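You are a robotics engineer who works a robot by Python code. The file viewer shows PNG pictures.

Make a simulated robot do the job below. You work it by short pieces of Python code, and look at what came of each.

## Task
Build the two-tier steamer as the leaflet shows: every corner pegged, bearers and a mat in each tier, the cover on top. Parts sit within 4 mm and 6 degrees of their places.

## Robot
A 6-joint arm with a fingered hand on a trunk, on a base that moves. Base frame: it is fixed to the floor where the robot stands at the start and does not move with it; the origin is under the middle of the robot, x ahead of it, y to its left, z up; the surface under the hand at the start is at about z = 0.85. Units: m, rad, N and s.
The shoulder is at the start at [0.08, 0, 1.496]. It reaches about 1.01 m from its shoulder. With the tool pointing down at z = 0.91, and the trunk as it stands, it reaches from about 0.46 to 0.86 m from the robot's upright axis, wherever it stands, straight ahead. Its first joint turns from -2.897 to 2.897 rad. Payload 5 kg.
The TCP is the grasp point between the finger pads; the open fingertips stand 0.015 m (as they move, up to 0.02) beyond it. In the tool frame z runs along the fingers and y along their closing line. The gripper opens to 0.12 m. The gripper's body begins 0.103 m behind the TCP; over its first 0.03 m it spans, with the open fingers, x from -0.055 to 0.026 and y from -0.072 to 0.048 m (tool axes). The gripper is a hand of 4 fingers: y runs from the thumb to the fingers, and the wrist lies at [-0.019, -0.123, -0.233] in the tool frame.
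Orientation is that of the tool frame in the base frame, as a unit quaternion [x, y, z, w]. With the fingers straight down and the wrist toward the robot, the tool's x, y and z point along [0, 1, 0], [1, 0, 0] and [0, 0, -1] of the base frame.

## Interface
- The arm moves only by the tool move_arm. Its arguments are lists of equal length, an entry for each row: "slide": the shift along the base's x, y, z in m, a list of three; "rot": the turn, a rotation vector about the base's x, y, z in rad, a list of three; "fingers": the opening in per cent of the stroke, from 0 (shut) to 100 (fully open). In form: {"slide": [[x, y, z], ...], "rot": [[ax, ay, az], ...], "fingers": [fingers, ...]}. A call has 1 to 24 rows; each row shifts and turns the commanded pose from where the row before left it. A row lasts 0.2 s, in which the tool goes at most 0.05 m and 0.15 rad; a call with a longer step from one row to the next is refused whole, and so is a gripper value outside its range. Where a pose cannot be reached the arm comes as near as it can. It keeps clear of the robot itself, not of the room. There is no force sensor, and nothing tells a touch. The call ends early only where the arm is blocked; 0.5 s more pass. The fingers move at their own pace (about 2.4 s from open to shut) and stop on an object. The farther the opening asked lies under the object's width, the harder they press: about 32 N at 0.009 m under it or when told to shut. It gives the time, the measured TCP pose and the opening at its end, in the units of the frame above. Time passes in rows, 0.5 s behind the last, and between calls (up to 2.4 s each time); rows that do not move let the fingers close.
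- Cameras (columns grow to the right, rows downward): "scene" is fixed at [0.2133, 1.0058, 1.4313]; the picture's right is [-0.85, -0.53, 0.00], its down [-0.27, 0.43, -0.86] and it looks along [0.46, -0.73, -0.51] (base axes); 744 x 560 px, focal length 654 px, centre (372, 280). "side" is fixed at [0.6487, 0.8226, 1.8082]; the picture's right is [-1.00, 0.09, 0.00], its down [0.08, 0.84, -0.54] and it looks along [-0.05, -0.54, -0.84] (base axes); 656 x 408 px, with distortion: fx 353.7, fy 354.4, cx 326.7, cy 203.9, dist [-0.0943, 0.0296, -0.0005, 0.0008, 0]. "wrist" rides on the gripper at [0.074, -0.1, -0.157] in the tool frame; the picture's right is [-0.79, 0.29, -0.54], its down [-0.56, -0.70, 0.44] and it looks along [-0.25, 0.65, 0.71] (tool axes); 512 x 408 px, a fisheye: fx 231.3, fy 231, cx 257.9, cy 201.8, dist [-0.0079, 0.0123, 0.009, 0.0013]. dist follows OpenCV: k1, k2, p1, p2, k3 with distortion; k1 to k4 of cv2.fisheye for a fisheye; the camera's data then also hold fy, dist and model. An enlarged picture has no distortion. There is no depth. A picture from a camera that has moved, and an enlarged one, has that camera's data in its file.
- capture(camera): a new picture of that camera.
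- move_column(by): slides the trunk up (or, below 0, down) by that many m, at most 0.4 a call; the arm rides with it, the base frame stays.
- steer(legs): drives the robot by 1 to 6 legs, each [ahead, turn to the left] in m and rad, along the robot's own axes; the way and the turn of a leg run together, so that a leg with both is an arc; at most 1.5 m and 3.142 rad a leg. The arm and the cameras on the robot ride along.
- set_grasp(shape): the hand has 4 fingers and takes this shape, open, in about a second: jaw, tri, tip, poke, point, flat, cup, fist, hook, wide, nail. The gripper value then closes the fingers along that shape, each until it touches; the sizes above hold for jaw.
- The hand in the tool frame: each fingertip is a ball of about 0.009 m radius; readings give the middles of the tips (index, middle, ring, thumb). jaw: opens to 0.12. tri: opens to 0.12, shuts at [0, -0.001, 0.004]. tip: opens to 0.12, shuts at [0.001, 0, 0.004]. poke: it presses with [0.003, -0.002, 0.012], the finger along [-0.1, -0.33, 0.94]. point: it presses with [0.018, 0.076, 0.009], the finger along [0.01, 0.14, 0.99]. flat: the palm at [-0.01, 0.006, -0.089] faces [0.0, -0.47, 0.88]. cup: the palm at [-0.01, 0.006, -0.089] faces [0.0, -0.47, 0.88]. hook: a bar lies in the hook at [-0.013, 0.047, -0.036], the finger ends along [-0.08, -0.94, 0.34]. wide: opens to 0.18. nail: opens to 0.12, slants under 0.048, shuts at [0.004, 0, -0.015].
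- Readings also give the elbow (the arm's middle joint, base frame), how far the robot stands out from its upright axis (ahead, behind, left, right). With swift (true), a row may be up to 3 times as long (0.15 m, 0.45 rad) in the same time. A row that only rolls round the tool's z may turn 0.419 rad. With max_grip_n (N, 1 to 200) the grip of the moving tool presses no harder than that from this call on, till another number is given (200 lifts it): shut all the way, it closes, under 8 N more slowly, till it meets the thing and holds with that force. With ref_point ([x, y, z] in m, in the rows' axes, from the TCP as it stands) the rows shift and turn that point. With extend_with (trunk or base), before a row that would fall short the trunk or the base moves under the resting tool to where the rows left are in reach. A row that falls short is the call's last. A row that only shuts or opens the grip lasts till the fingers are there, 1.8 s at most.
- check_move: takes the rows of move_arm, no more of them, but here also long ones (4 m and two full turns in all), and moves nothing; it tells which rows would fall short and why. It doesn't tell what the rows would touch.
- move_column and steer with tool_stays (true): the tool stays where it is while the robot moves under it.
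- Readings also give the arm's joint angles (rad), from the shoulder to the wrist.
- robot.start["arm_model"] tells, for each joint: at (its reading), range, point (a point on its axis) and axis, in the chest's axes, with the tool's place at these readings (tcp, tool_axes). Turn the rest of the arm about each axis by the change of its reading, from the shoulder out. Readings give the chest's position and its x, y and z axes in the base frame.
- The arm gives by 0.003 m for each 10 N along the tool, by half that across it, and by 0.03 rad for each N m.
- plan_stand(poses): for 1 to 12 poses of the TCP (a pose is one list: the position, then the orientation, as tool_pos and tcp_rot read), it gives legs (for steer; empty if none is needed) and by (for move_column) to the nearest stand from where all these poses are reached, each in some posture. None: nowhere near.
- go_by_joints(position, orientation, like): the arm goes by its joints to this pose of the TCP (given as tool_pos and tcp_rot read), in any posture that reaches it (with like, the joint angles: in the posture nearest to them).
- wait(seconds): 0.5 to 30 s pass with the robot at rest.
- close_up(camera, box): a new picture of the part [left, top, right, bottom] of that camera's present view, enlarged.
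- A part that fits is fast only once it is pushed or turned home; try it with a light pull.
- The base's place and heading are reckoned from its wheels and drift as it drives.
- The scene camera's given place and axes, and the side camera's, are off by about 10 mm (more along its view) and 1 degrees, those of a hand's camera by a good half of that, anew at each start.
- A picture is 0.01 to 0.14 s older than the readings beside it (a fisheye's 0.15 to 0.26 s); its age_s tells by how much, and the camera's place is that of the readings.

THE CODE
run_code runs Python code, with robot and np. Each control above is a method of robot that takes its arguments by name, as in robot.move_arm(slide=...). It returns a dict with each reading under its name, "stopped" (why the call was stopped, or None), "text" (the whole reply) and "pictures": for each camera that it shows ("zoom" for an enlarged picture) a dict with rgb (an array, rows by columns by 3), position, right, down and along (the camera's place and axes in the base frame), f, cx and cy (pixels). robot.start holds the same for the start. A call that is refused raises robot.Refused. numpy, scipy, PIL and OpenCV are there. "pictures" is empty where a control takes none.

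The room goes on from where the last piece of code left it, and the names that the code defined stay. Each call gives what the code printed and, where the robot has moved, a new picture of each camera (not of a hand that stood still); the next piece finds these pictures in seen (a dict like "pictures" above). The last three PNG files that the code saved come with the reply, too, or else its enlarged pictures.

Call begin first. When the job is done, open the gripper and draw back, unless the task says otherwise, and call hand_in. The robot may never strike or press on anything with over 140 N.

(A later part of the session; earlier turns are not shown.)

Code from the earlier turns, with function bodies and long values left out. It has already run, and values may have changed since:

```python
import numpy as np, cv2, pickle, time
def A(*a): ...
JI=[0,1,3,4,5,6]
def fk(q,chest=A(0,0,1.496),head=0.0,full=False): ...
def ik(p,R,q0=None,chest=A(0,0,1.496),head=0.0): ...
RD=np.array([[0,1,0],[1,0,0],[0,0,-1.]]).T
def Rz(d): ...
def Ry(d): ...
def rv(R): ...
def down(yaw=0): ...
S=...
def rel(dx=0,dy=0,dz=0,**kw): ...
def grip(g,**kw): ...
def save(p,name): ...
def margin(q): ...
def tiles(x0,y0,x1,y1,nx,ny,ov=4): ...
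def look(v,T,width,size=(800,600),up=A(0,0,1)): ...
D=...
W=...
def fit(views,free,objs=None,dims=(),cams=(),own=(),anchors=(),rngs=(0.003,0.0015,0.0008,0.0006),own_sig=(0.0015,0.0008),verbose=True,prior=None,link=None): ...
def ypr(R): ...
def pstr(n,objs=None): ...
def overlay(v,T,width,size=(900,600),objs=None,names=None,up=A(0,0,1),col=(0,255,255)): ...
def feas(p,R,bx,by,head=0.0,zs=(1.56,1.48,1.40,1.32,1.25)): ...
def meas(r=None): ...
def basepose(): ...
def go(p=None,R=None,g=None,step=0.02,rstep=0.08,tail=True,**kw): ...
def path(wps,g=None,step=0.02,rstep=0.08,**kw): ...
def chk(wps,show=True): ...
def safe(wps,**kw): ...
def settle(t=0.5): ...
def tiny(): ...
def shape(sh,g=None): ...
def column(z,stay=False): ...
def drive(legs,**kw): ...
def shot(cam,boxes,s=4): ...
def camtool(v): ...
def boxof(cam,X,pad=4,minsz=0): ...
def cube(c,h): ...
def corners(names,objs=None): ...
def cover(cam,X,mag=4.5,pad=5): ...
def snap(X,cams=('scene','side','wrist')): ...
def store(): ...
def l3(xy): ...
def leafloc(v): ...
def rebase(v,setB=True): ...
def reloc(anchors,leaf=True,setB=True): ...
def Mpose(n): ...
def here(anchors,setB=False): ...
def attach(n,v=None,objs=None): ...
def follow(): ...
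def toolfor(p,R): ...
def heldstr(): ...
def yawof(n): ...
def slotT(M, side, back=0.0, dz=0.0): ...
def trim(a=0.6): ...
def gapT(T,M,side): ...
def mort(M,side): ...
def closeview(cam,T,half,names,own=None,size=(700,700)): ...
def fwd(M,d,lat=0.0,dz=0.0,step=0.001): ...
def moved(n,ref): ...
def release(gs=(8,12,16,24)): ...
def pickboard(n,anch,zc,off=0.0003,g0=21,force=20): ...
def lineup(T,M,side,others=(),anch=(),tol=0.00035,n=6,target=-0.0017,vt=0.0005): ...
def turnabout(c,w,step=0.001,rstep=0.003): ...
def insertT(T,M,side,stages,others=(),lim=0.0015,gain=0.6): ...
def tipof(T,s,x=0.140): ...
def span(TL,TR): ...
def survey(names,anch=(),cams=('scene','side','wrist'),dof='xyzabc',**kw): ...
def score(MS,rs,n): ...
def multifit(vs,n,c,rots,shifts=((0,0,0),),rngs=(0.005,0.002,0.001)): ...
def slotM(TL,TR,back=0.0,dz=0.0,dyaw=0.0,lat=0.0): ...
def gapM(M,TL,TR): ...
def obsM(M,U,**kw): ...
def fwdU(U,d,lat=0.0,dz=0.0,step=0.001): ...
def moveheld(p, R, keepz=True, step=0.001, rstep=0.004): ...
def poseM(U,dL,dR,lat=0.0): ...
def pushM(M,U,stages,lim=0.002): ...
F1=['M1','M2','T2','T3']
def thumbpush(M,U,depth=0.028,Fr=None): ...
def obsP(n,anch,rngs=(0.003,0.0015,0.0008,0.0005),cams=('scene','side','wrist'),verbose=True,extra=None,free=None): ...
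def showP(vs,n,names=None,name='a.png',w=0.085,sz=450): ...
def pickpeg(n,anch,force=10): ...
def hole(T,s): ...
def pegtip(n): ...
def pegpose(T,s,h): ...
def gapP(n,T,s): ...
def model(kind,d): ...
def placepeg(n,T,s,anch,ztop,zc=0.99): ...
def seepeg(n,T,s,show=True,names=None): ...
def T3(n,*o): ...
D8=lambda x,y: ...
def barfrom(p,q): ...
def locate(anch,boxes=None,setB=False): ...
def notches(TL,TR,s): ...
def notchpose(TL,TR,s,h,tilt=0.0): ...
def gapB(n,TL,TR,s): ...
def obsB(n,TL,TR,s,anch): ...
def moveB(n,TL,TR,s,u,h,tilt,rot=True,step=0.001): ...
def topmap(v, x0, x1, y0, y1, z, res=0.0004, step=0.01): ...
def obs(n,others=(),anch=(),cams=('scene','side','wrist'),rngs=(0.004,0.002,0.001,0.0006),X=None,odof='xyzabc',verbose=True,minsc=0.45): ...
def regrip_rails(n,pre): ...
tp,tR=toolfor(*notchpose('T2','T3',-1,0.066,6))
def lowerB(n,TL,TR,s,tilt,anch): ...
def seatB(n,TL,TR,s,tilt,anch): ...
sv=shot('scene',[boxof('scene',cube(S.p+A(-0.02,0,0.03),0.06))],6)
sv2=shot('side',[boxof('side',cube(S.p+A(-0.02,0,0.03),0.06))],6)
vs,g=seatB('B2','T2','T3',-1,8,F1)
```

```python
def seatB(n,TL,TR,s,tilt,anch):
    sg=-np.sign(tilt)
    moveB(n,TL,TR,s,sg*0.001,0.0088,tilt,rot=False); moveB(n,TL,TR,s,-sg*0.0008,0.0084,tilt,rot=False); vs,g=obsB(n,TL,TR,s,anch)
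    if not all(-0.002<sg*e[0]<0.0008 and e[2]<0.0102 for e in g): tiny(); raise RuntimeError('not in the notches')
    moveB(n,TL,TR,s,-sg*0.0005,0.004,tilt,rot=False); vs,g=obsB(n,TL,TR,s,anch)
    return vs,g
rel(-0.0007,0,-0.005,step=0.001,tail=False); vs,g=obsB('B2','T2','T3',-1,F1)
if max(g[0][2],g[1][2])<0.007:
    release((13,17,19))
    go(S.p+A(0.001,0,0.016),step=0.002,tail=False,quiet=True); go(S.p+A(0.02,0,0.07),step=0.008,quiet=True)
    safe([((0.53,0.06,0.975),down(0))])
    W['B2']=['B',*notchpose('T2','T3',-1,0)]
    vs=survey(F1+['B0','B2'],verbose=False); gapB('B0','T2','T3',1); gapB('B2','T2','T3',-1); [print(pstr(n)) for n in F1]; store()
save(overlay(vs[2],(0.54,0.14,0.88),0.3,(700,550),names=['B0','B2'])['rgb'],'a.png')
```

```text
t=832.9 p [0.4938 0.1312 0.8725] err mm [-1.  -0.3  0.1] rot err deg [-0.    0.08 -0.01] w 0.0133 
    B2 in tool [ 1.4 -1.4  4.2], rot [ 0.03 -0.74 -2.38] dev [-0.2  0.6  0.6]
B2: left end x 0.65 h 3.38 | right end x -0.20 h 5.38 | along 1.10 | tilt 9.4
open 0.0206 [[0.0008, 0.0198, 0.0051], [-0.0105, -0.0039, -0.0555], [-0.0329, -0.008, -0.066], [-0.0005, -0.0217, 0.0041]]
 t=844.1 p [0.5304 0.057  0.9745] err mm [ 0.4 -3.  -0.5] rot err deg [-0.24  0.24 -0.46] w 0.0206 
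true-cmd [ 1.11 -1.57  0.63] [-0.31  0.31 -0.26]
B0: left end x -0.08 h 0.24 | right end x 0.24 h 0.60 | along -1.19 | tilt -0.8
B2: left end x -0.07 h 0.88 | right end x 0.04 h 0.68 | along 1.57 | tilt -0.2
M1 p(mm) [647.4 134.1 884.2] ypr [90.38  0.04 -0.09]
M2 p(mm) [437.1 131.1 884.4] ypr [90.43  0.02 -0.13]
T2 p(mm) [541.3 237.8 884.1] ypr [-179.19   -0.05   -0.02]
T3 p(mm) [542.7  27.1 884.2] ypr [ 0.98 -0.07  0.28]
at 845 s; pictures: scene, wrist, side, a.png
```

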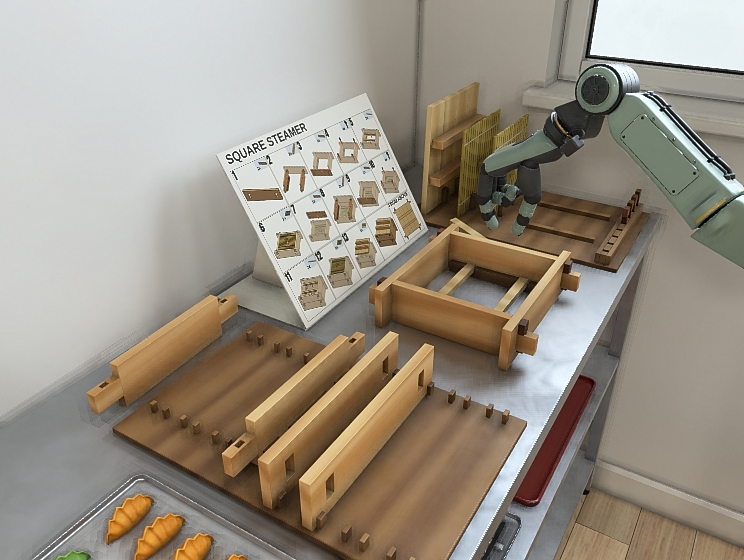

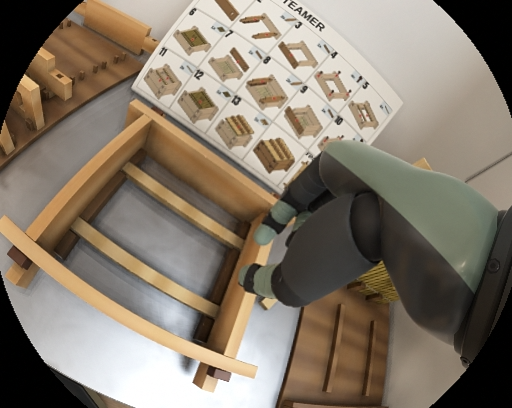

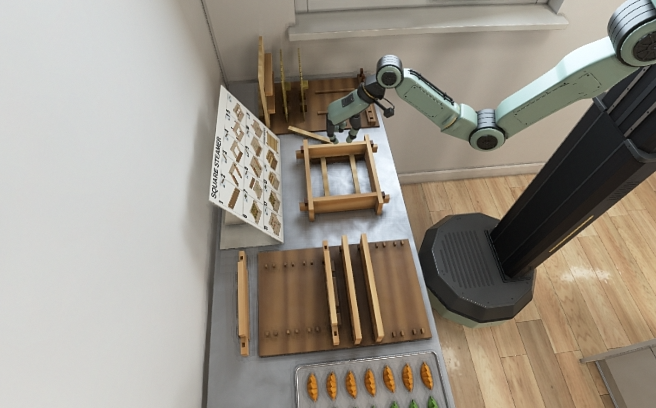

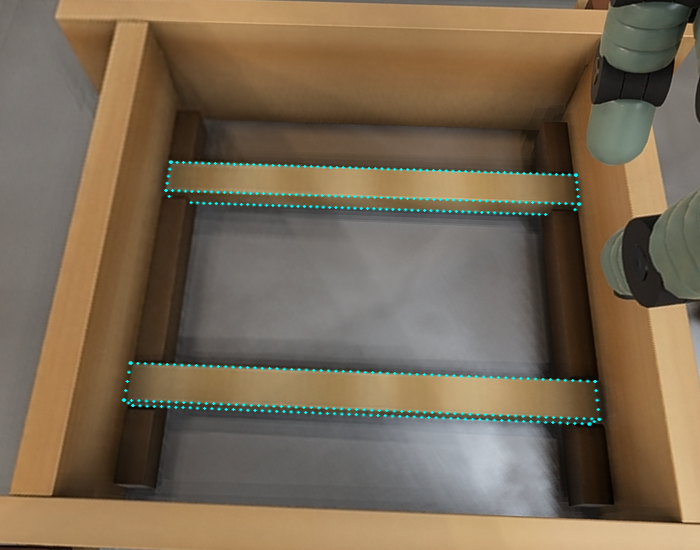

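```python
RH=np.stack([A(0,-1,0),A(0,0,-1),A(1,0,0)],1); RH=Rz(0.65)@RH
ch,hd=basepose(); print(ch,hd,S.last['joint angles'])
for cz in (1.56,1.48,1.40,1.32):
    c=A(ch[0],ch[1],cz)
    for nm,p in (('G1',(0.628,-0.2465,0.9535)),('G1up',(0.60,-0.2465,1.01)),('G2',(0.693,-0.246,0.9535)),('C',(0.757,-0.245,0.975)),('mid',(0.55,0.10,1.12))):
        out=[]
        for q6 in (2.7,-2.7):
            q,e=ik(A(*p),RH,A(0.5,0.5,0,1.4,0,-1.0,q6),c,hd); out.append('%s e%.3f m%.2f'%(np.round(q[JI],2),e,margin(q)))
        print(cz,nm,' | '.join(out))
```

```text
[-0.1626  0.2101  1.4166] 0.004829270054994048 [0.337, 0.44, 0.0, 1.682, 0.188, -1.506, -0.278]
1.56 G1 [ 0.73  0.84  0.21  1.12 -0.56  1.61] e0.054 m0.17 | [ 0.73  0.84  0.21 -2.02  0.56 -1.53] e0.054 m0.17
1.56 G1up [ 0.78  0.88  0.21  1.12 -0.66  1.59] e0.009 m0.17 | [ 0.78  0.88  0.21 -2.03  0.66 -1.55] e0.009 m0.17
1.56 G2 [ 0.65  0.87  0.21  1.02 -0.49  1.76] e0.092 m0.17 | [ 0.65  0.87  0.21 -2.12  0.49 -1.38] e0.092 m0.17
1.56 C [ 0.59  0.92  0.21  0.91 -0.46  1.92] e0.122 m0.17 | [ 0.59  0.92  0.21 -2.23  0.46 -1.23] e0.122 m0.17
1.56 mid [ 0.24  0.1   1.83  0.22 -1.03  2.88] e0.000 m0.12 | [ 0.06  0.09  1.82 -0.11 -0.97 -3.  ] e0.063 m0.00
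1.48 G1 [ 0.74  0.92  0.21  1.06 -0.65  1.67] e0.012 m0.17 | [ 0.74  0.92  0.21 -2.08  0.65 -1.47] e0.012 m0.17
1.48 G1up [ 0.78  0.7   0.8   0.79 -0.92  2.05] e0.000 m0.76 | [ 0.79  1.05  0.03 -2.    0.73 -1.59] e0.026 m0.00
1.48 G2 [ 0.67  0.95  0.21  0.98 -0.57  1.82] e0.051 m0.17 | [ 0.67  0.95  0.21 -2.17  0.57 -1.33] e0.051 m0.17
1.48 C [ 0.6   1.    0.21  0.87 -0.53  1.97] e0.084 m0.17 | [ 0.45  1.02  0.03 -0.37 -0.05 -3.  ] e0.144 m0.00
1.48 mid [ 0.24  0.17  1.99  0.2  -1.26  2.93] e0.000 m0.07 | [ 0.07  0.16  1.99 -0.08 -1.2  -3.  ] e0.068 m0.00
1.4 G1 [ 0.75  0.78  0.73  0.77 -0.9   2.08] e0.000 m0.70 | [ 0.76  1.09  0.03 -2.05  0.71 -1.5 ] e0.020 m0.00
1.4 G1up [ 0.78  0.69  1.07  0.68 -1.11  2.25] e0.000 m0.75 | [ 0.46  0.55  1.22 -0.13 -0.77 -3.  ] e0.185 m0.00
1.4 G2 [ 0.68  1.04  0.21  0.92 -0.66  1.89] e0.017 m0.17 | [ 0.48  1.04  0.03 -0.39 -0.03 -3.  ] e0.136 m0.00
1.4 C [ 0.61  1.09  0.21  0.82 -0.61  2.04] e0.052 m0.17 | [ 0.44  1.1   0.03 -0.35 -0.12 -3.  ] e0.137 m0.00
1.4 mid [ 0.24  0.28  2.11  0.19 -1.49  2.98] e0.000 m0.02 | [ 0.09  0.28  2.12 -0.02 -1.46 -3.  ] e0.071 m0.00
1.32 G1 [ 0.75  0.76  1.    0.66 -1.09  2.28] e0.000 m0.72 | [ 0.45  0.63  1.15 -0.12 -0.79 -3.  ] e0.181 m0.00
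1.32 G1up [ 0.78  0.73  1.23  0.63 -1.27  2.38] e0.000 m0.62 | [ 0.49  0.6   1.45  0.02 -1.11 -3.  ] e0.187 m0.00
1.32 G2 [ 0.69  0.98  0.56  0.72 -0.88  2.17] e0.000 m0.52 | [ 0.47  1.13  0.03 -0.35 -0.13 -3.  ] e0.149 m0.00
1.32 C [ 0.62  1.18  0.21  0.76 -0.7   2.12] e0.027 m0.17 | [ 0.43  1.2   0.03 -0.31 -0.21 -3.  ] e0.140 m0.00
1.32 mid [ 0.24  0.43  2.18  0.2  -1.7   3.  ] e0.005 m0.00 | [ 0.14  0.45  2.2   0.09 -1.73 -3.  ] e0.069 m0.00
at 845 s; pictures: none, as the robot has not moved
```

```python
def jpath(pA,RA,pB,RB,qa=None,qb=None,n=14,chest=None):
    ch,hd=basepose(); ch=ch if chest is None else A(ch[0],ch[1],chest)
    qA,eA=ik(A(*pA),RA,qa if qa is not None else A(*S.last['joint angles']),ch,hd); qB,eB=ik(A(*pB),RB,qb,ch,hd)
    print('qA',np.round(qA[JI],2),round(eA,4),'qB',np.round(qB[JI],2),round(eB,4))
    out=[]; fa=fk(qA,ch,hd); fb=fk(qB,ch,hd)
    for t in np.linspace(0,1,n+1):
        p,R=fk(qA+(qB-qA)*t,ch,hd); out.append((A(*pA)+(A(*pB)-A(*pA))*t,R))
    out[0]=(A(*pA),RA); out[-1]=(A(*pB),RB)
    q=qA; ms=[]
    for p,R in out: q,e=ik(p,R,q,ch,hd); ms.append(margin(q) if e<1e-3 else -e)
    print('min margin %.2f'%min(ms)); return out
def sweep(wps,kind,hp,hR):
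    X=np.concatenate([model(kind,D)[0].reshape(-1,3)@(R@hR).T+p+R@hp for p,R in wps]); print('sweep',X.min(0),X.max(0)); return X
QH=A(0.6,0.6,0,1.2,0.6,-1.1,2.3)
pA=(0.52,0.03,1.075); pB=(0.54,-0.10,1.075)
for cz in (1.42,1.45):
    wp=jpath(pA,down(0.6),pB,RH,qb=QH,chest=cz)
PGm=W['G1'][1]+W['G1'][2][:,2]*(0.0022+0.0165)
sweep(wp,'G',RH.T@(W['G1'][1]-PGm),RH.T@W['G1'][2])
for cz in (1.42,1.45): print(ik(PGm,RH,QH,A(ch[0],ch[1],cz),hd))
```

```text
qA [ 0.4   0.57  1.78  0.24 -1.74 -0.29] 0.0 qB [ 0.65  0.36  1.77  0.52 -1.35  2.58] 0.0
min margin 0.27
qA [ 0.4   0.52  1.75  0.24 -1.67 -0.31] 0.0 qB [ 0.65  0.33  1.72  0.53 -1.28  2.54] 0.0
min margin 0.34
sweep [ 0.402  -0.1958  0.943 ] [0.659  0.1323 1.1976]
(array([ 0.7501,  0.8   ,  0.    ,  0.6242,  0.8209, -0.8469,  2.0067]), 5.85433302740383e-10)
(array([ 0.7501,  0.8949,  0.    ,  0.3374,  0.9709, -0.7265,  1.7951]), 9.069498959534069e-10)
at 845 s; pictures: none, as the robot has not moved
```

```python
shape('tri',22)
safe([(pA,down(0.6))])
WPM=jpath(pA,down(0.6),pB,RH,qb=QH)
safe(WPM[1:],rstep=0.12)
print(S.last['joint angles'])
safe([((0.56,-0.20,1.0),RH),(PGm-A(0.04,0,0),RH)],step=0.012)
v=locate(F1+['B1','G1','G2','C'],boxes=tiles(40,30,330,400,2,2)); print(S.last['joint angles'],S.last['fingertips']); chk([(PGm,RH),(PGm+A(0,0,0.05),RH)])
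save(overlay(v,PGm,0.3,(600,450),names=['G1','B1']),'a.png')
```

```text
tri 0.0267
 t=851.2 p [0.5191 0.0305 1.0756] err mm [-0.9  0.5  0.6] rot err deg [ 0.16  0.   -0.08] w 0.0267 
qA [ 0.4   0.57  1.78  0.24 -1.75 -0.29] 0.0 qB [ 0.65  0.36  1.77  0.52 -1.36  2.58] 0.0
min margin 0.26
 t=859.2 p [ 0.5393 -0.0966  1.0744] err mm [-0.7  3.4 -0.6] rot err deg [-0.29 -0.06 -0.1 ] w 0.0267 
[0.648, 0.351, 0.0, 1.784, 0.518, -1.353, 2.585]
 t=864.1 p [ 0.5864 -0.2452  0.9533] err mm [-1.5  1.5 -0.1] rot err deg [ 0.17  0.06 -0.44] w 0.0267 
inliers 170 / 282
true-cmd [ 0.63  2.9  -1.09] [ 0.04  0.29 -0.31]
[0.792, 0.651, 0.0, 0.918, 0.757, -0.976, 2.107] [[0.0109, 0.0213, 0.0052], [-0.0112, 0.0218, 0.005], [-0.0337, -0.0073, -0.0654], [0.0006, -0.0227, 0.0042]]
every row is in reach
at 865 s; pictures: scene, wrist, side, a.png
```

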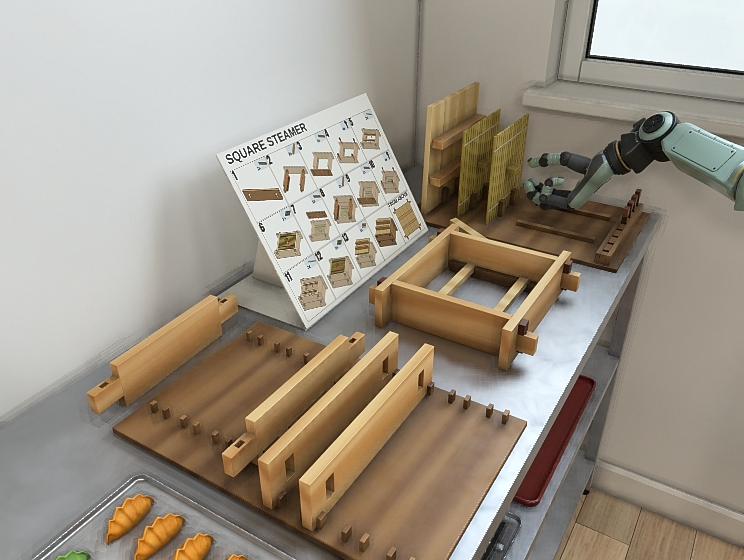

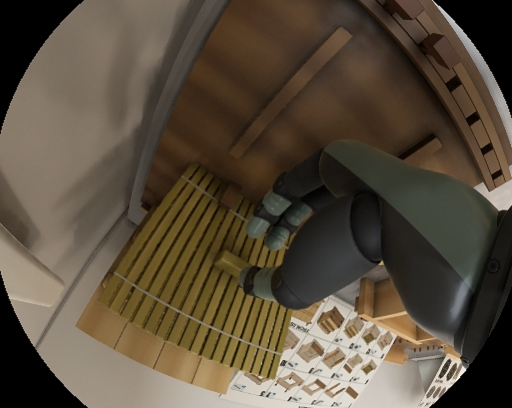

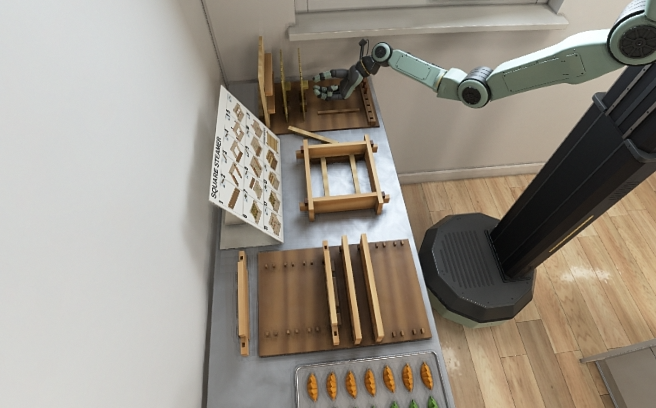

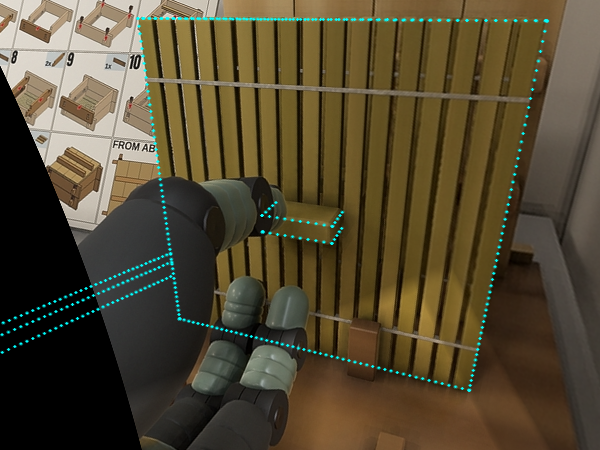

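```python
go(PGm,RH,step=0.003)
grip(0,max_grip_n=20,quiet=True); r=settle(); print(r['grip_width'],r['fingertips']); attach('G1')
rel(dz=0.046,step=0.003); rel(-0.03,0,0.005,step=0.005)
vs=obs('G1',anch=['G2','C','B1'],rngs=(0.005,0.002,0.001,0.0006),minsc=0.35)
save(np.hstack([overlay(v,W['G1'][1],0.28,(450,450),names=['G1'])['rgb'] for v in vs]),'a.png')
```

```text
t=868.2 p [ 0.6277 -0.2493  0.9547] err mm [-0.2 -2.5  1.3] rot err deg [0.23 0.   0.19] w 0.0267 
0.0085 [[0.0112, 0.0117, 0.0033], [-0.0121, 0.0124, 0.0044], [-0.0321, -0.0072, -0.0734], [0.0006, -0.0124, 0.0034]]
 t=874.0 p [ 0.6269 -0.248   0.9992] err mm [-1.  -1.2 -0.2] rot err deg [0.11 0.11 0.19] w 0.0084 
 t=876.4 p [ 0.5966 -0.2473  1.0045] err mm [-1.3 -0.5  0.1] rot err deg [0.17 0.06 0.13] w 0.0089 
G1 p(mm) [ 616.1 -244.8 1005.4] ypr [-107.92  -89.65  108.66] | sc:91/149 si:41/141 wr:77/148 | sd [0.1 0.3 0.2 1.7 1.  0.8]
own 2 [ 0.01 -0.04  0.13] [-0.49  0.08  1.13]
multifit 0.56
G1 p(mm) [ 617.8 -244.5 1003.7] ypr [-136.49  -89.68  136.15] | sc:120/150 si:103/149 wr:84/146 | sd [0.1 0.2 0.1 1.2 0.7 0.7]
own 2 [-0.09 -0.16  0.04] [ 2.32  0.57 -0.81]
G1 in tool [-0.8 -0.2 19.1], rot [0.21 1.17 0.09] | true-cmd [ 0.79  1.15 -0.89] [ 0.12 -0.02  0.17]
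at 877 s; pictures: scene, wrist, side, a.png
```

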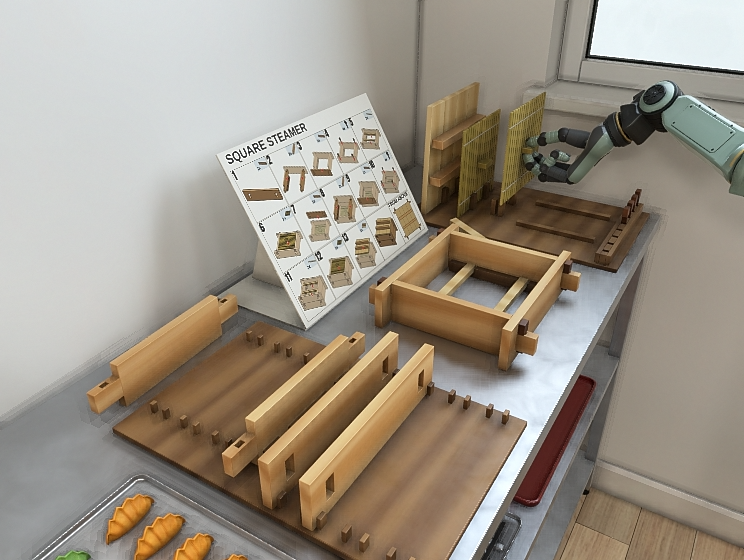

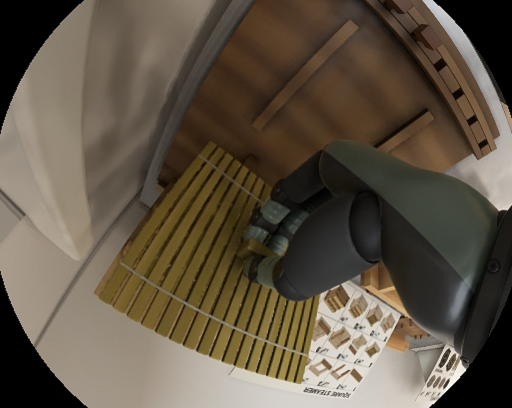

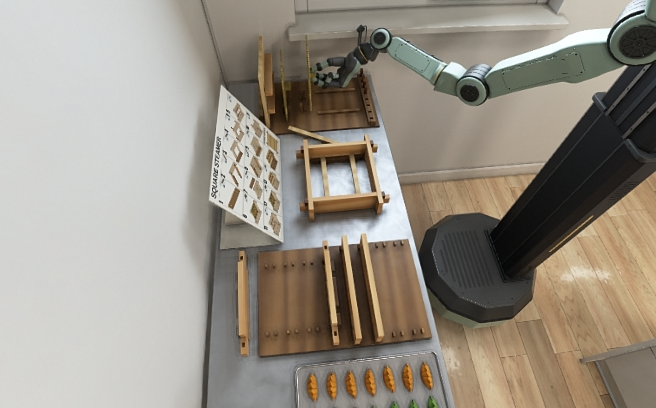

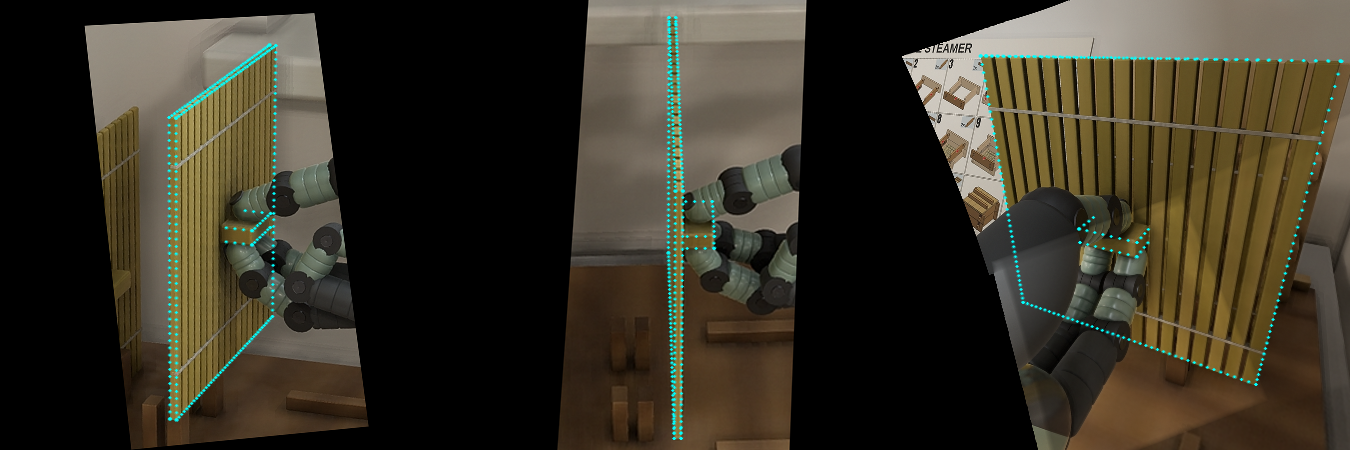

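```python
trim(0.5)
safe([((0.56,-0.18,1.04),RH),(pB,RH)],step=0.01)
safe(WPM[::-1][1:],rstep=0.08)
def framecentre(F):
    c=np.mean([W[n][1] for n in F],0); yw=np.mean([(yawof(n)+45)%90-45 for n in F]); return c,yw
def matpose(F,h):
    c,yw=framecentre(F); R=Rz(yw)
    if (S.R@S.held[2])[:,0]@R[:,0]<0: R=R@Rz(180)
    return c+A(0,0,-0.035+0.022+0.0024+h),R
def gapG(n,F):
    c,yw=framecentre(F); k,p,R=W[n]; d=Rz(-yw)@(p-c-A(0,0,-0.035+0.022+0.0024)); e=ypr(Rz(-yw)@R); 
    print('%s off %s yaw %.2f up %s'%(n,np.round(d*1000,1),(e[0]+45)%90-45,np.round(np.degrees(R[:2,2]),2))); return d
tp,tR=toolfor(*matpose(F1,0.06)); safe([((tp[0],tp[1],1.03),tR),(tp,tR)],step=0.01)
vs=obs('G1',anch=F1,rngs=(0.005,0.002,0.001,0.0006),minsc=0.35); gapG('G1',F1)
save(np.hstack([overlay(v,W['G1'][1],0.32,(450,400),names=['G1'])['rgb'] for v in vs]),'a.png')
```

```text
t=882.0 p [ 0.5382 -0.1003  1.0748] err mm [-1.8 -0.3 -0.2] rot err deg [ 0.06 -0.17  0.02] w 0.0084 
 t=892.9 p [0.5191 0.0276 1.0761] err mm [-0.9 -2.4  1.1] rot err deg [0.49 0.16 0.16] w 0.0081 
 t=898.9 p [0.5411 0.1324 0.9539] err mm [-1.1 -1.4  1.2] rot err deg [0.03 0.06 0.02] w 0.0081 
G1 p(mm) [541.5 131.1 934. ] ypr [-178.18    0.03   -0.87] | sc:111/154 si:92/143 wr:115/167 | sd [0.1 0.1 0.1 0.9 1.1 0.8]
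own 2 [-0.01  0.06  0.29] [ 0.75  0.07 -1.22]
G1 in tool [-1.  -0.6 18.7], rot [ 0.12  2.05 -0.88] | true-cmd [-0.12 -1.22 -0.11] [-0.01  0.06  0.19]
G1 off [-0.6 -1.4 60.4] yaw 1.17 up [-0.   -0.87]
at 899 s; pictures: scene, wrist, side, a.png
```

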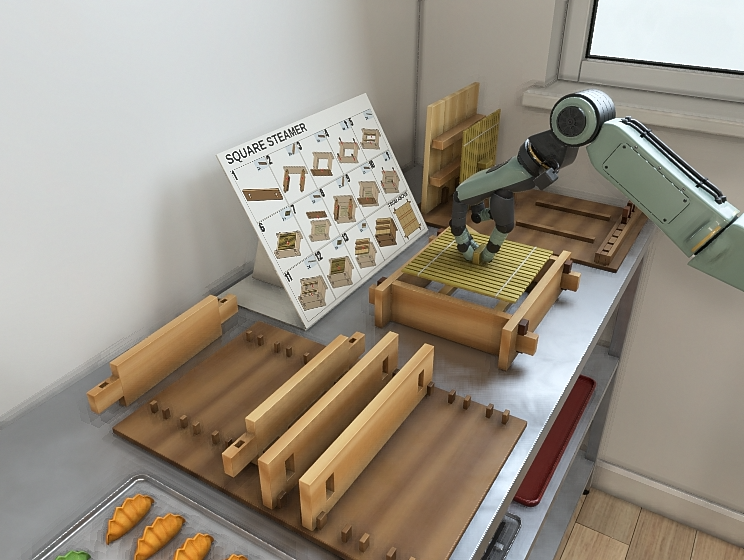

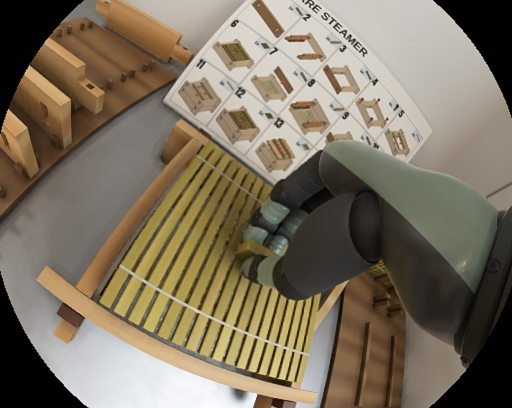

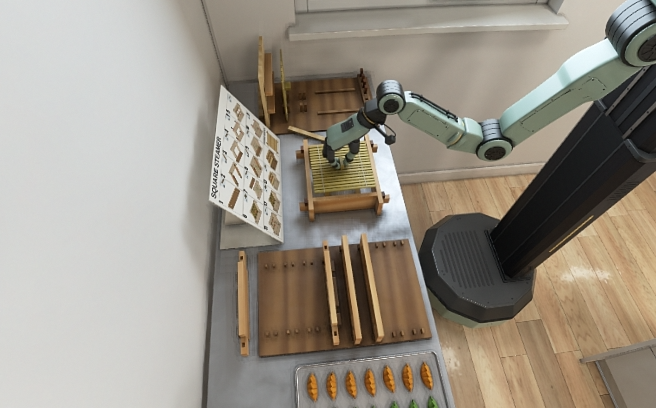

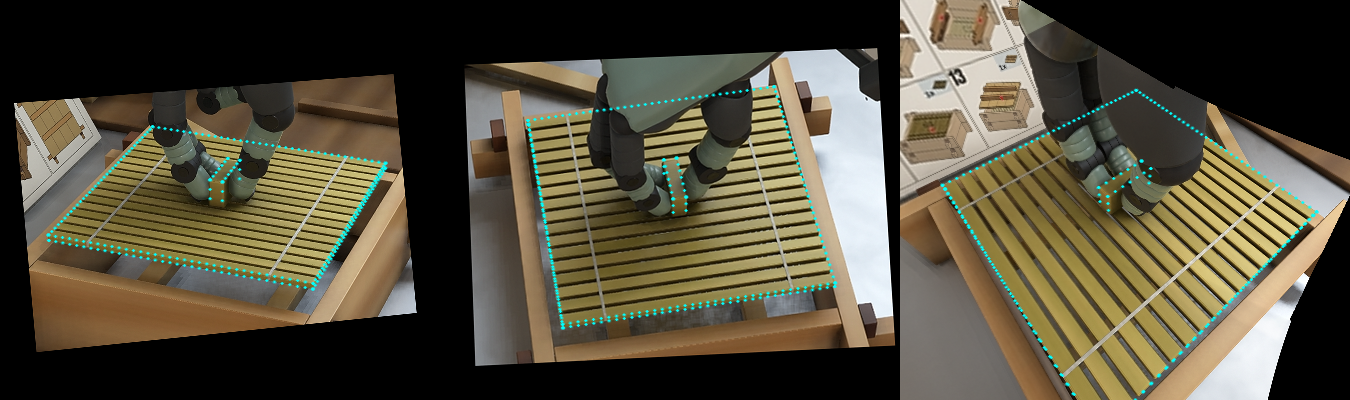

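```python
def laymat(n,F):
    trim(0.6); go(*toolfor(*matpose(F,0.052)),step=0.002,rstep=0.005)
    vs=obs(n,anch=F,verbose=False,minsc=0.35); d=gapG(n,F); trim(0.5)
    if max(abs(d[0]),abs(d[1]))>0.002: raise RuntimeError
    go(toolfor(*matpose(F,0.035))[0],step=0.002,quiet=True)
    go(toolfor(*matpose(F,0.005))[0],step=0.003,quiet=True)
    vs=obs(n,anch=F,verbose=False,minsc=0.3); d=gapG(n,F); trim(0.5)
    go(*toolfor(*matpose(F,-0.0003)),step=0.001,rstep=0.005,tail=False)
    vs=obs(n,anch=F,verbose=False,minsc=0.3); d=gapG(n,F)
    release((8,13,22)); rel(dz=0.02,step=0.003,tail=False); rel(dz=0.06,step=0.01)
laymat('G1',F1)
safe([((0.53,0.06,0.985),down(0))])
vs=survey(F1+['G1'],verbose=False); gapG('G1',F1); [print(pstr(n)) for n in F1]; store()
save(overlay(vs[2],(0.54,0.14,0.88),0.32,(700,550),names=['G1'])['rgb'],'a.png')
```

```text
t=901.1 p [0.5411 0.1323 0.9448] err mm [-1.6 -1.9  0.5] rot err deg [0.27 0.3  0.02] w 0.0081 
G1 off [ 0.  -1.1 52.7] yaw 0.21 up [ 0.3  -0.17]
G1 off [0.3 0.9 5.1] yaw -0.64 up [ 0.74 -0.18]
 t=908.7 p [0.5417 0.134  0.8934] err mm [-0.5 -0.2  1.1] rot err deg [ 0.19  0.01 -0.46] w 0.0083 
G1 off [-0.1 -0.4  0.2] yaw -0.19 up [0.06 0.02]
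open 0.0272 [[0.0103, 0.0212, 0.0034], [-0.0114, 0.0227, 0.0036], [-0.0326, -0.0087, -0.066], [0.0, -0.023, 0.0035]]
 t=913.8 p [0.541  0.1334 0.9134] err mm [-1.2 -0.8  1.1] rot err deg [-0.05 -0.07 -0.46] w 0.0272 
 t=916.4 p [0.5396 0.1345 0.9721] err mm [-2.6  0.3 -0.2] rot err deg [ 0.03  0.01 -0.47] w 0.0272 
 t=919.1 p [0.5279 0.059  0.9847] err mm [-2.1 -1.  -0.3] rot err deg [-0.08 -0.24 -0.21] w 0.0272 
true-cmd [-0.51 -0.86 -0.08] [-0.16 -0.39 -0.02]
G1 off [-0.3 -0.9 -0.7] yaw 0.33 up [-0.55 -0.17]
M1 p(mm) [647.4 134.1 884.2] ypr [90.38  0.05 -0.14]
M2 p(mm) [437.  131.1 884.5] ypr [90.43  0.03  0.08]
T2 p(mm) [541.3 237.7 884. ] ypr [-179.15   -0.01   -0.04]
T3 p(mm) [542.7  27.2 884.3] ypr [ 0.95 -0.05  0.26]
at 920 s; pictures: scene, wrist, side, a.png
```

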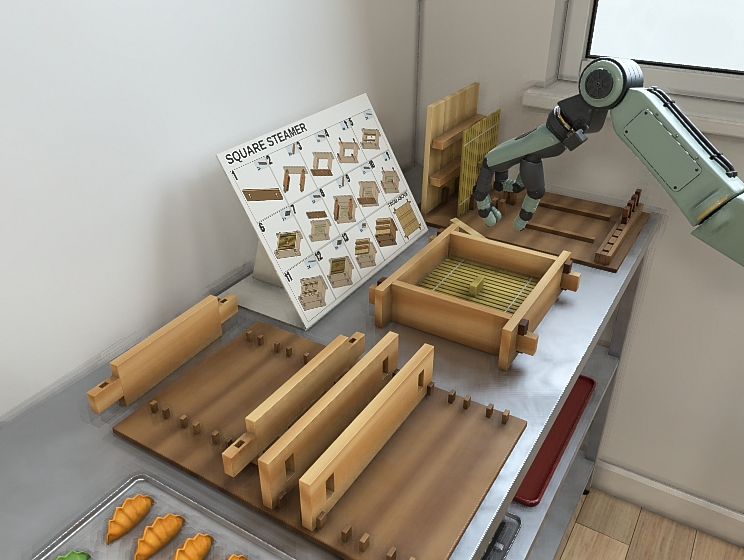

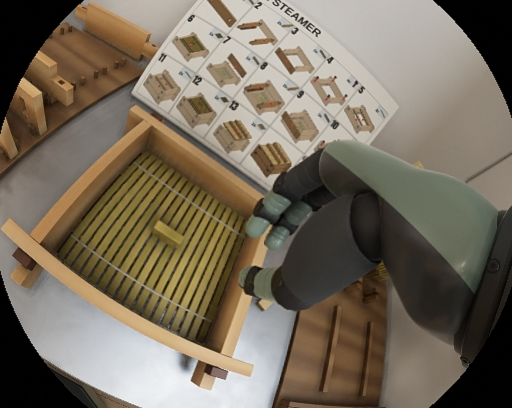

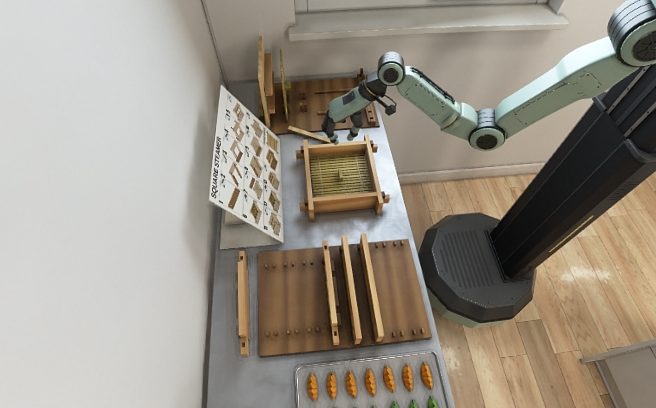

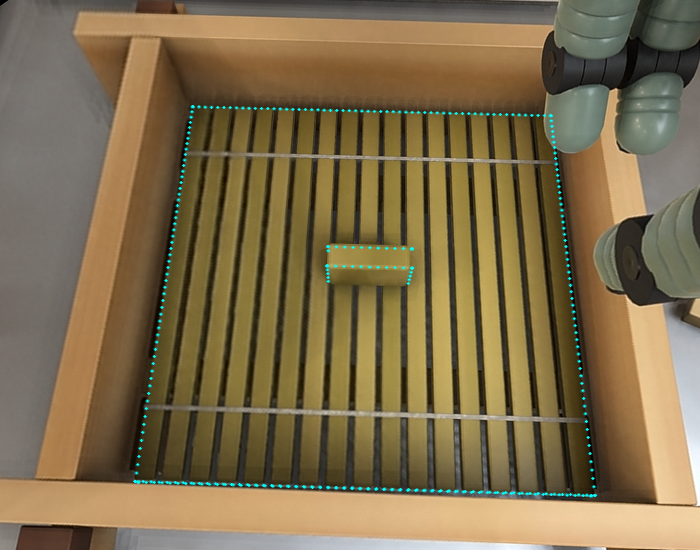

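```python
def relto(ref,names,nom):
    k,p,R=W[ref]; Rb=Rz(yawof(ref)%180-90)
    for n in names:
        d=Rb.T@(W[n][1]-p)-A(*nom[n]); print('  %s off %s yaw %.2f'%(n,np.round(d*1000,1),((yawof(n)-yawof(ref))+45)%90-45))
NOM={'M1':(0,0,0),'M2':(-0.21,0,0),'T2':(-0.105,0.105,0),'T3':(-0.105,-0.105,0),'M3':(0,0,0.07),'M4':(-0.21,0,0.07),'T4':(-0.105,0.105,0.07),'T1':(-0.105,-0.105,0.07)}
relto('M1',F1[1:],NOM)
shape('tip',3)
k,p,R=W['M2']; e=p-0.14*R[:,0]; P=A(e[0],e[1]-0.017,0.912)
safe([(P+A(0,0,0.06),down(0.4)),(P,down(0.4))],step=0.008); v=locate(F1)
go(P+A(0,0.004,0),step=0.001,tail=False)
for i in range(8):
    go(S.p+A(0,0.0012,0),step=0.001,tail=False,quiet=True)
    vs=snap(corners(F1),('scene','side')); fit(vs,{n:'xyc' for n in F1},verbose=False,rngs=(0.002,0.001,0.0006))
    d=Rz(yawof('M1')-90).T@(W['M2'][1]-W['M1'][1]); print(round(S.p[1],4),np.round(d*1000,2),round(yawof('M1'),2),np.round(W['M2'][1]*1000,1))
    if d[1]>-0.0005 or W['M2'][1][1]>0.1335: break
go(S.p-A(0,0.008,0),step=0.002,tail=False); rel(dz=0.07,step=0.01); tiny()
```

```text
M2 off [-0.4 -1.6  0.3] yaw 0.05
  T2 off [-0.4 -0.7 -0.2] yaw 0.47
  T3 off [-0.4 -1.2  0.1] yaw 0.56
tip 0.0029
 t=932.1 p [ 0.437  -0.027   0.9115] err mm [-1.  -1.1 -0.5] rot err deg [-0.32  0.16 -0.13] w 0.0029 
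inliers 290 / 393
true-cmd [-0.1  -0.41 -0.33] [-0.41  0.09  0.18]
 t=933.9 p [ 0.4367 -0.0216  0.9131] err mm [-1.4  0.3  1.1] rot err deg [ 0.01 -0.01 -0.31] w 0.0029 
-0.0207 [-210.35   -1.6     0.26] 90.39 [437.1 131.1 884.5]
-0.0195 [-210.39   -1.62    0.26] 90.38 [437.  131.1 884.5]
-0.0183 [-210.43   -1.33    0.26] 90.38 [437.  131.4 884.5]
-0.0171 [-210.72    0.03    0.26] 90.38 [436.7 132.7 884.5]
 t=939.6 p [ 0.4372 -0.0247  0.9119] err mm [-0.8  0.4 -0.1] rot err deg [ 0.25  0.07 -0.31] w 0.0018 
 t=942.5 p [ 0.4378 -0.0253  0.9824] err mm [-0.2 -0.2  0.4] rot err deg [ 0.57  0.23 -0.39] w 0.0027
at 943 s; pictures: scene, wrist, side, t.png
```

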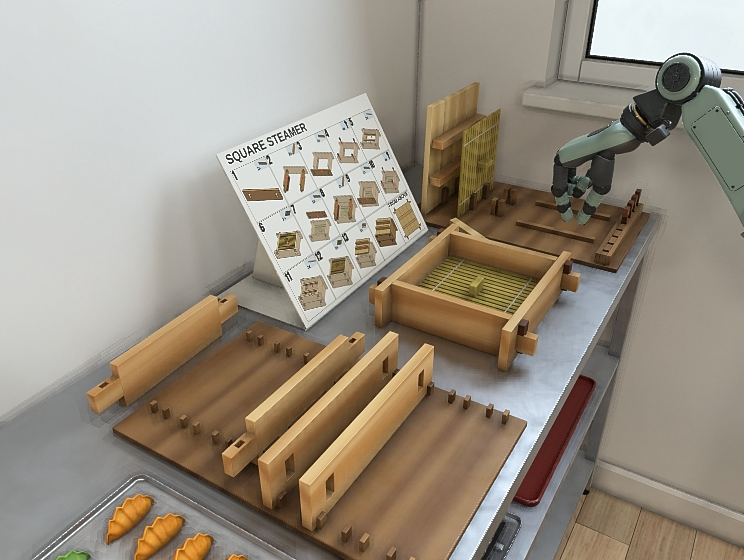

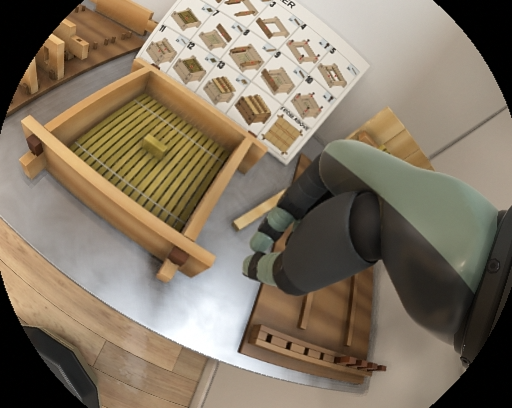

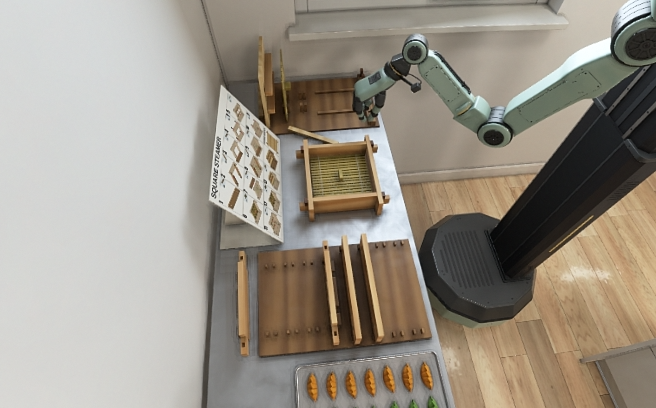

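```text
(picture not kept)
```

```python
safe([((0.47,0.07,0.99),down(0))]); vs=survey(F1,verbose=False); relto('M1',F1[1:],NOM); store()
tasks={'T1':((0.613,0.513,0.919),down(0)),'T4':((0.846,0.52,0.909),down(2.7)),'T4up':((0.846,0.52,1.0),down(2.7)),'M3':((0.505,0.512,0.919),down(0)),'M3up':((0.505,0.512,1.02),down(0)),'M4up':((0.559,0.512,1.02),down(0)),'Mfar':((0.647,0.134,0.98),down(3)),
'L-':((0.48,0.238,1.01),down(-87)),'L-in':((0.542,0.238,0.98),down(-87)),'R-':((0.48,0.028,1.01),down(-87)),'R-in':((0.542,0.028,0.98),down(-87)),'Mn':((0.38,0.133,0.98),down(3))}
print('          ',' '.join('%9s'%k for k in tasks))
for bx,by in [(-0.03,0.36),(-0.05,0.40),(-0.05,0.46),(-0.08,0.46),(-0.02,0.5)]:
    out=[]
    for k,(p,R) in tasks.items():
        m,z,q=feas(p,R,bx,by); out.append('%5.2f@%3d'%(m,z*100))
    print('%5.2f %4.2f'%(bx,by),' '.join(out))
tiny()
```

```text
t=945.2 p [0.4686 0.0722 0.9919] err mm [-1.4  2.2  1.9] rot err deg [ 0.32 -0.   -0.21] w 0.0027 
true-cmd [-0.84  1.2   1.07] [ 0.16 -0.06 -0.04]
  M2 off [-0.6 -0.1  0.1] yaw -0.08
  T2 off [-0.4 -0.1 -0.1] yaw 0.19
  T3 off [-0.5 -0.6  0. ] yaw 0.10
                  T1        T4      T4up        M3      M3up      M4up      Mfar        L-      L-in        R-      R-in        Mn
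-0.03 0.36  0.54@140  0.41@125  0.44@125  0.31@140  0.33@148  0.43@148  0.63@148  0.18@156  0.28@156  0.47@156  0.56@156  0.22@148
-0.05 0.40  0.56@140  0.35@125  0.39@125  0.32@140  0.35@148  0.45@148  0.63@148  0.24@156  0.35@156  0.52@156  0.58@156  0.32@148
-0.05 0.46  0.54@140  0.38@125  0.41@125  0.30@140  0.33@148  0.45@148  0.53@148  0.32@156  0.42@156  0.61@156  0.53@148  0.38@156
-0.08 0.46  0.60@140  0.21@125  0.26@125  0.37@140  0.39@148  0.48@148  0.55@140  0.34@156  0.45@156  0.62@156  0.55@148  0.42@156
-0.02 0.50  0.47@140  0.50@125  0.51@132  0.22@140  0.25@148  0.38@148  0.53@148  0.37@156  0.46@156  0.65@156  0.57@148  0.43@156
at 946 s; pictures: scene, wrist, side, t.png
```

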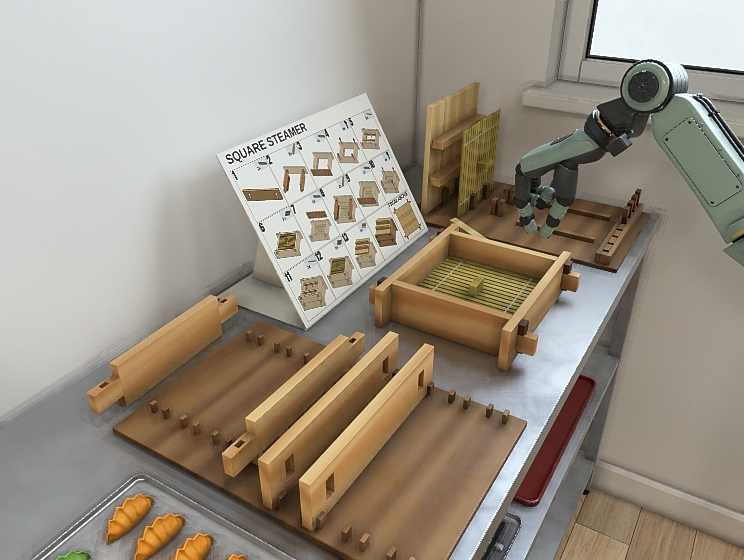

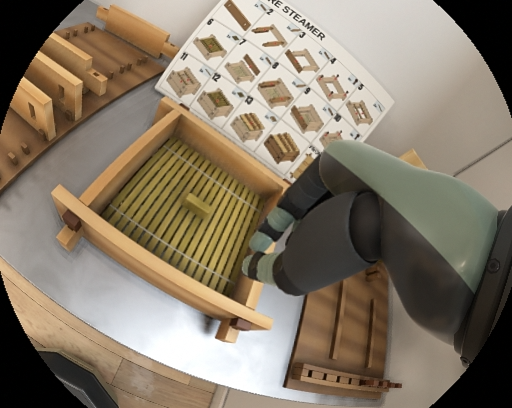

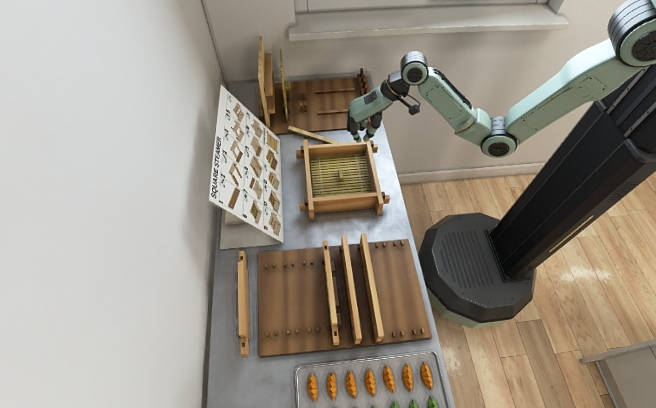

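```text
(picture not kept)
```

```python
shape('jaw',22)
column(1.50,stay=True)
safe([((0.39,0.04,1.06),down(0))])
def driveto(x,y,lastahead=0.0,back=False):
    c,h=basepose(); tx=x-lastahead; d=A(tx-c[0],y-c[1]); a=np.arctan2(d[1],d[0]); L=np.linalg.norm(d)
    if back: a=(a+2*np.pi)%(2*np.pi)-np.pi; L=-L
    legs=[[0,a-h],[L,0],[0,-a]]+([[lastahead,0]] if lastahead else []); print(np.round(legs,3)); drive(legs); print(basepose())
driveto(-0.05,0.44,0.05)
safe([((0.52,0.22,1.03),down(0))])
v=reloc(F1+['M3','M4','T1','T4']); print(basepose()); store(); tiny()
```

```text
jaw 0.0256
column 1.502 t=951.5 p [0.4687 0.0709 0.9898] err mm [-0.4 -0.3 -1.3] rot err deg [ 0.17  0.06 -0.17] w 0.0256 
 t=954.5 p [0.3882 0.0413 1.0607] err mm [-1.8  1.3  0.7] rot err deg [ 0.32 -0.   -0.29] w 0.0256 
[[ 0.     1.305]
 [ 0.239  0.   ]
 [ 0.    -1.31 ]
 [ 0.05   0.   ]]
drive [-0.0623, 0.4532, 0.022] None tool [0.4978 0.2807 1.0603]
(array([-0.0538,  0.4469,  1.5024]), 0.00943034951525492)
 t=967.7 p [0.5223 0.2207 1.0298] err mm [ 2.3  0.7 -0.2] rot err deg [ 0.08 -0.08  0.03] w 0.0257 
leaflet matches 278 [ 0.06 -0.02  0.02] [ 2.4 -7.2 -0.4]
M1 p(mm) [647.4 134.1 884.3] ypr [90.37  0.05 -0.14] | wr:50/121 | sd []
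M2 p(mm) [436.7 132.7 884.4] ypr [90.29  0.02 -0.06] | wr:21/23 | sd []
T2 p(mm) [541.3 238.3 884.2] ypr [-179.44   -0.01    0.01] | wr:89/100 | sd []
T3 p(mm) [542.6  27.9 884.3] ypr [ 0.47 -0.02  0.14] | wr:14/51 | sd []
M3 p(mm) [504.8 512.4 894.1] ypr [90.62 -0.04  0.02] | wr:55/114 | sd []
M4 p(mm) [558.8 513.  894.1] ypr [90.61 -0.   -0.02] | wr:112/145 | sd []
T1 p(mm) [612.9 513.5 894.1] ypr [90.61  0.02 -0.18] | wr:155/175 | sd []
T4 p(mm) [846.2 520.  883.9] ypr [-87.28  -0.02   0.57] | wr:168/207 | sd []
own 0 [ 0.04  0.02 -0.  ] [ 2.56 -7.   -0.11]
true-cmd [ 5.15 -7.28  0.43] [ 0.2  -0.03 -0.05]
BT -0.5390253844213362 [ 0.0066 -0.0109  0.    ]
(array([-0.0489,  0.4397,  1.502 ]), 0.009393777292086989)
at 968 s; pictures: scene, wrist, side, t.png
```

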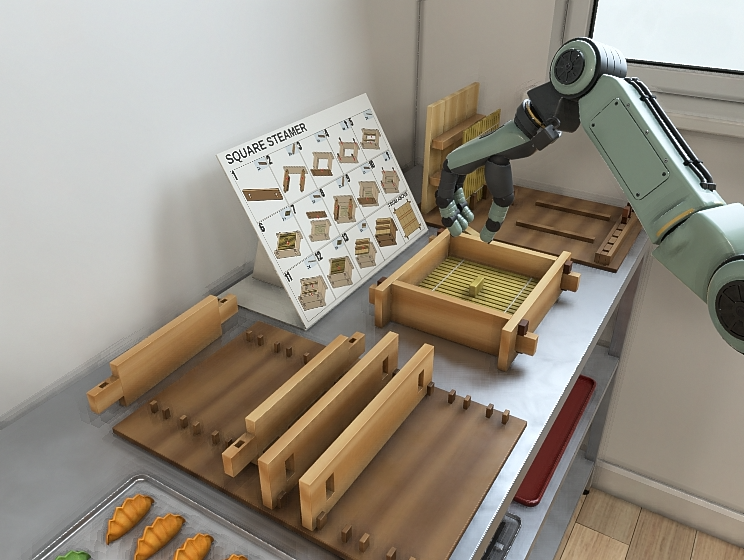

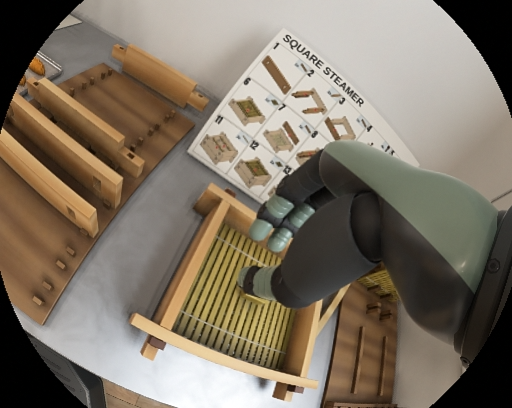

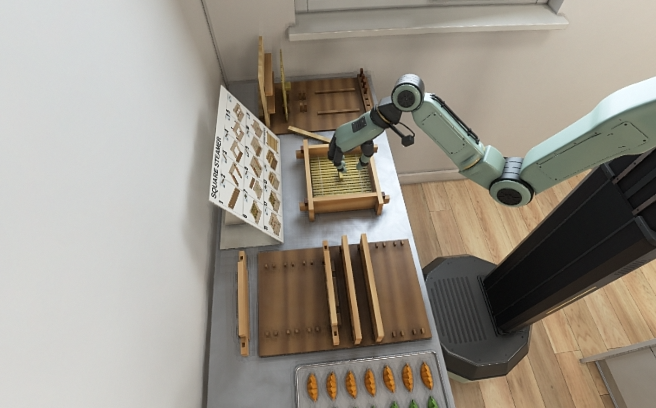

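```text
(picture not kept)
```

```python
shape('tri',22)
safe([((0.50,0.38,1.01),down(0.6))])
vs=pickboard('M3',['M4','T1','T4'],1.45,off=-0.0007,g0=22)
save(overlay(vs[2],W['M3'][1],0.36,(600,420),names=['M3']),'a.png')
```

```text
tri 0.0248
 t=975.4 p [0.4987 0.3804 1.0105] err mm [-1.3  0.4  0.5] rot err deg [ 0.08 -0.08 -0.33] w 0.0248 
column 1.451 t=977.1 p [0.4987 0.3802 1.0106] err mm [-1.3  0.2  0.6] rot err deg [-0.16 -0.   -0.  ] w 0.0248 
 t=980.3 p [0.5036 0.5125 0.9584] err mm [-1.1  0.1 -0.7] rot err deg [-0.16  0.16 -0.02] w 0.0248 
true-cmd [ 0.33  0.14 -0.8 ] [-0.19  0.09  0.05]
every row is in reach
 t=983.8 p [0.5031 0.5134 0.9189] err mm [-0.9  1.  -0.2] rot err deg [-0.16 -0.   -0.02] w 0.0248 
 t=985.4 p [0.5036 0.5125 0.9196] err mm [-0.4  0.1  0.5] rot err deg [-0.16 -0.   -0.02] w 0.0087 
0.0087 [[0.0111, 0.0133, 0.0047], [-0.0121, 0.0123, 0.0037], [-0.0328, -0.0064, -0.0761], [-0.0005, -0.0141, 0.0032]]
 t=988.4 p [0.5031 0.5116 0.9463] err mm [-1.  -0.8  2.2] rot err deg [-0.16 -0.   -0.02] w 0.0087 
 t=991.4 p [0.5027 0.5123 1.014 ] err mm [-1.3 -0.1 -0.1] rot err deg [-0.16 -0.   -0.02] w 0.0084 
M3 p(mm) [503.7 511.4 990. ] ypr [92.24  0.    0.62] | sc:162/193 si:126/143 wr:160/183 | sd [0.  0.1 0.1 1.  1.2 0.4]
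own 2 [ 0.04 -0.1  -0.03] [ 0.97 -0.83  0.23]
M3 in tool [-0.1 -0.1 24.1], rot [ 0.54  0.09 -1.54] | true-cmd [-0.26 -0.87  0.02] [-0.1   0.07  0.08]
at 992 s; pictures: scene, wrist, side, a.png
```

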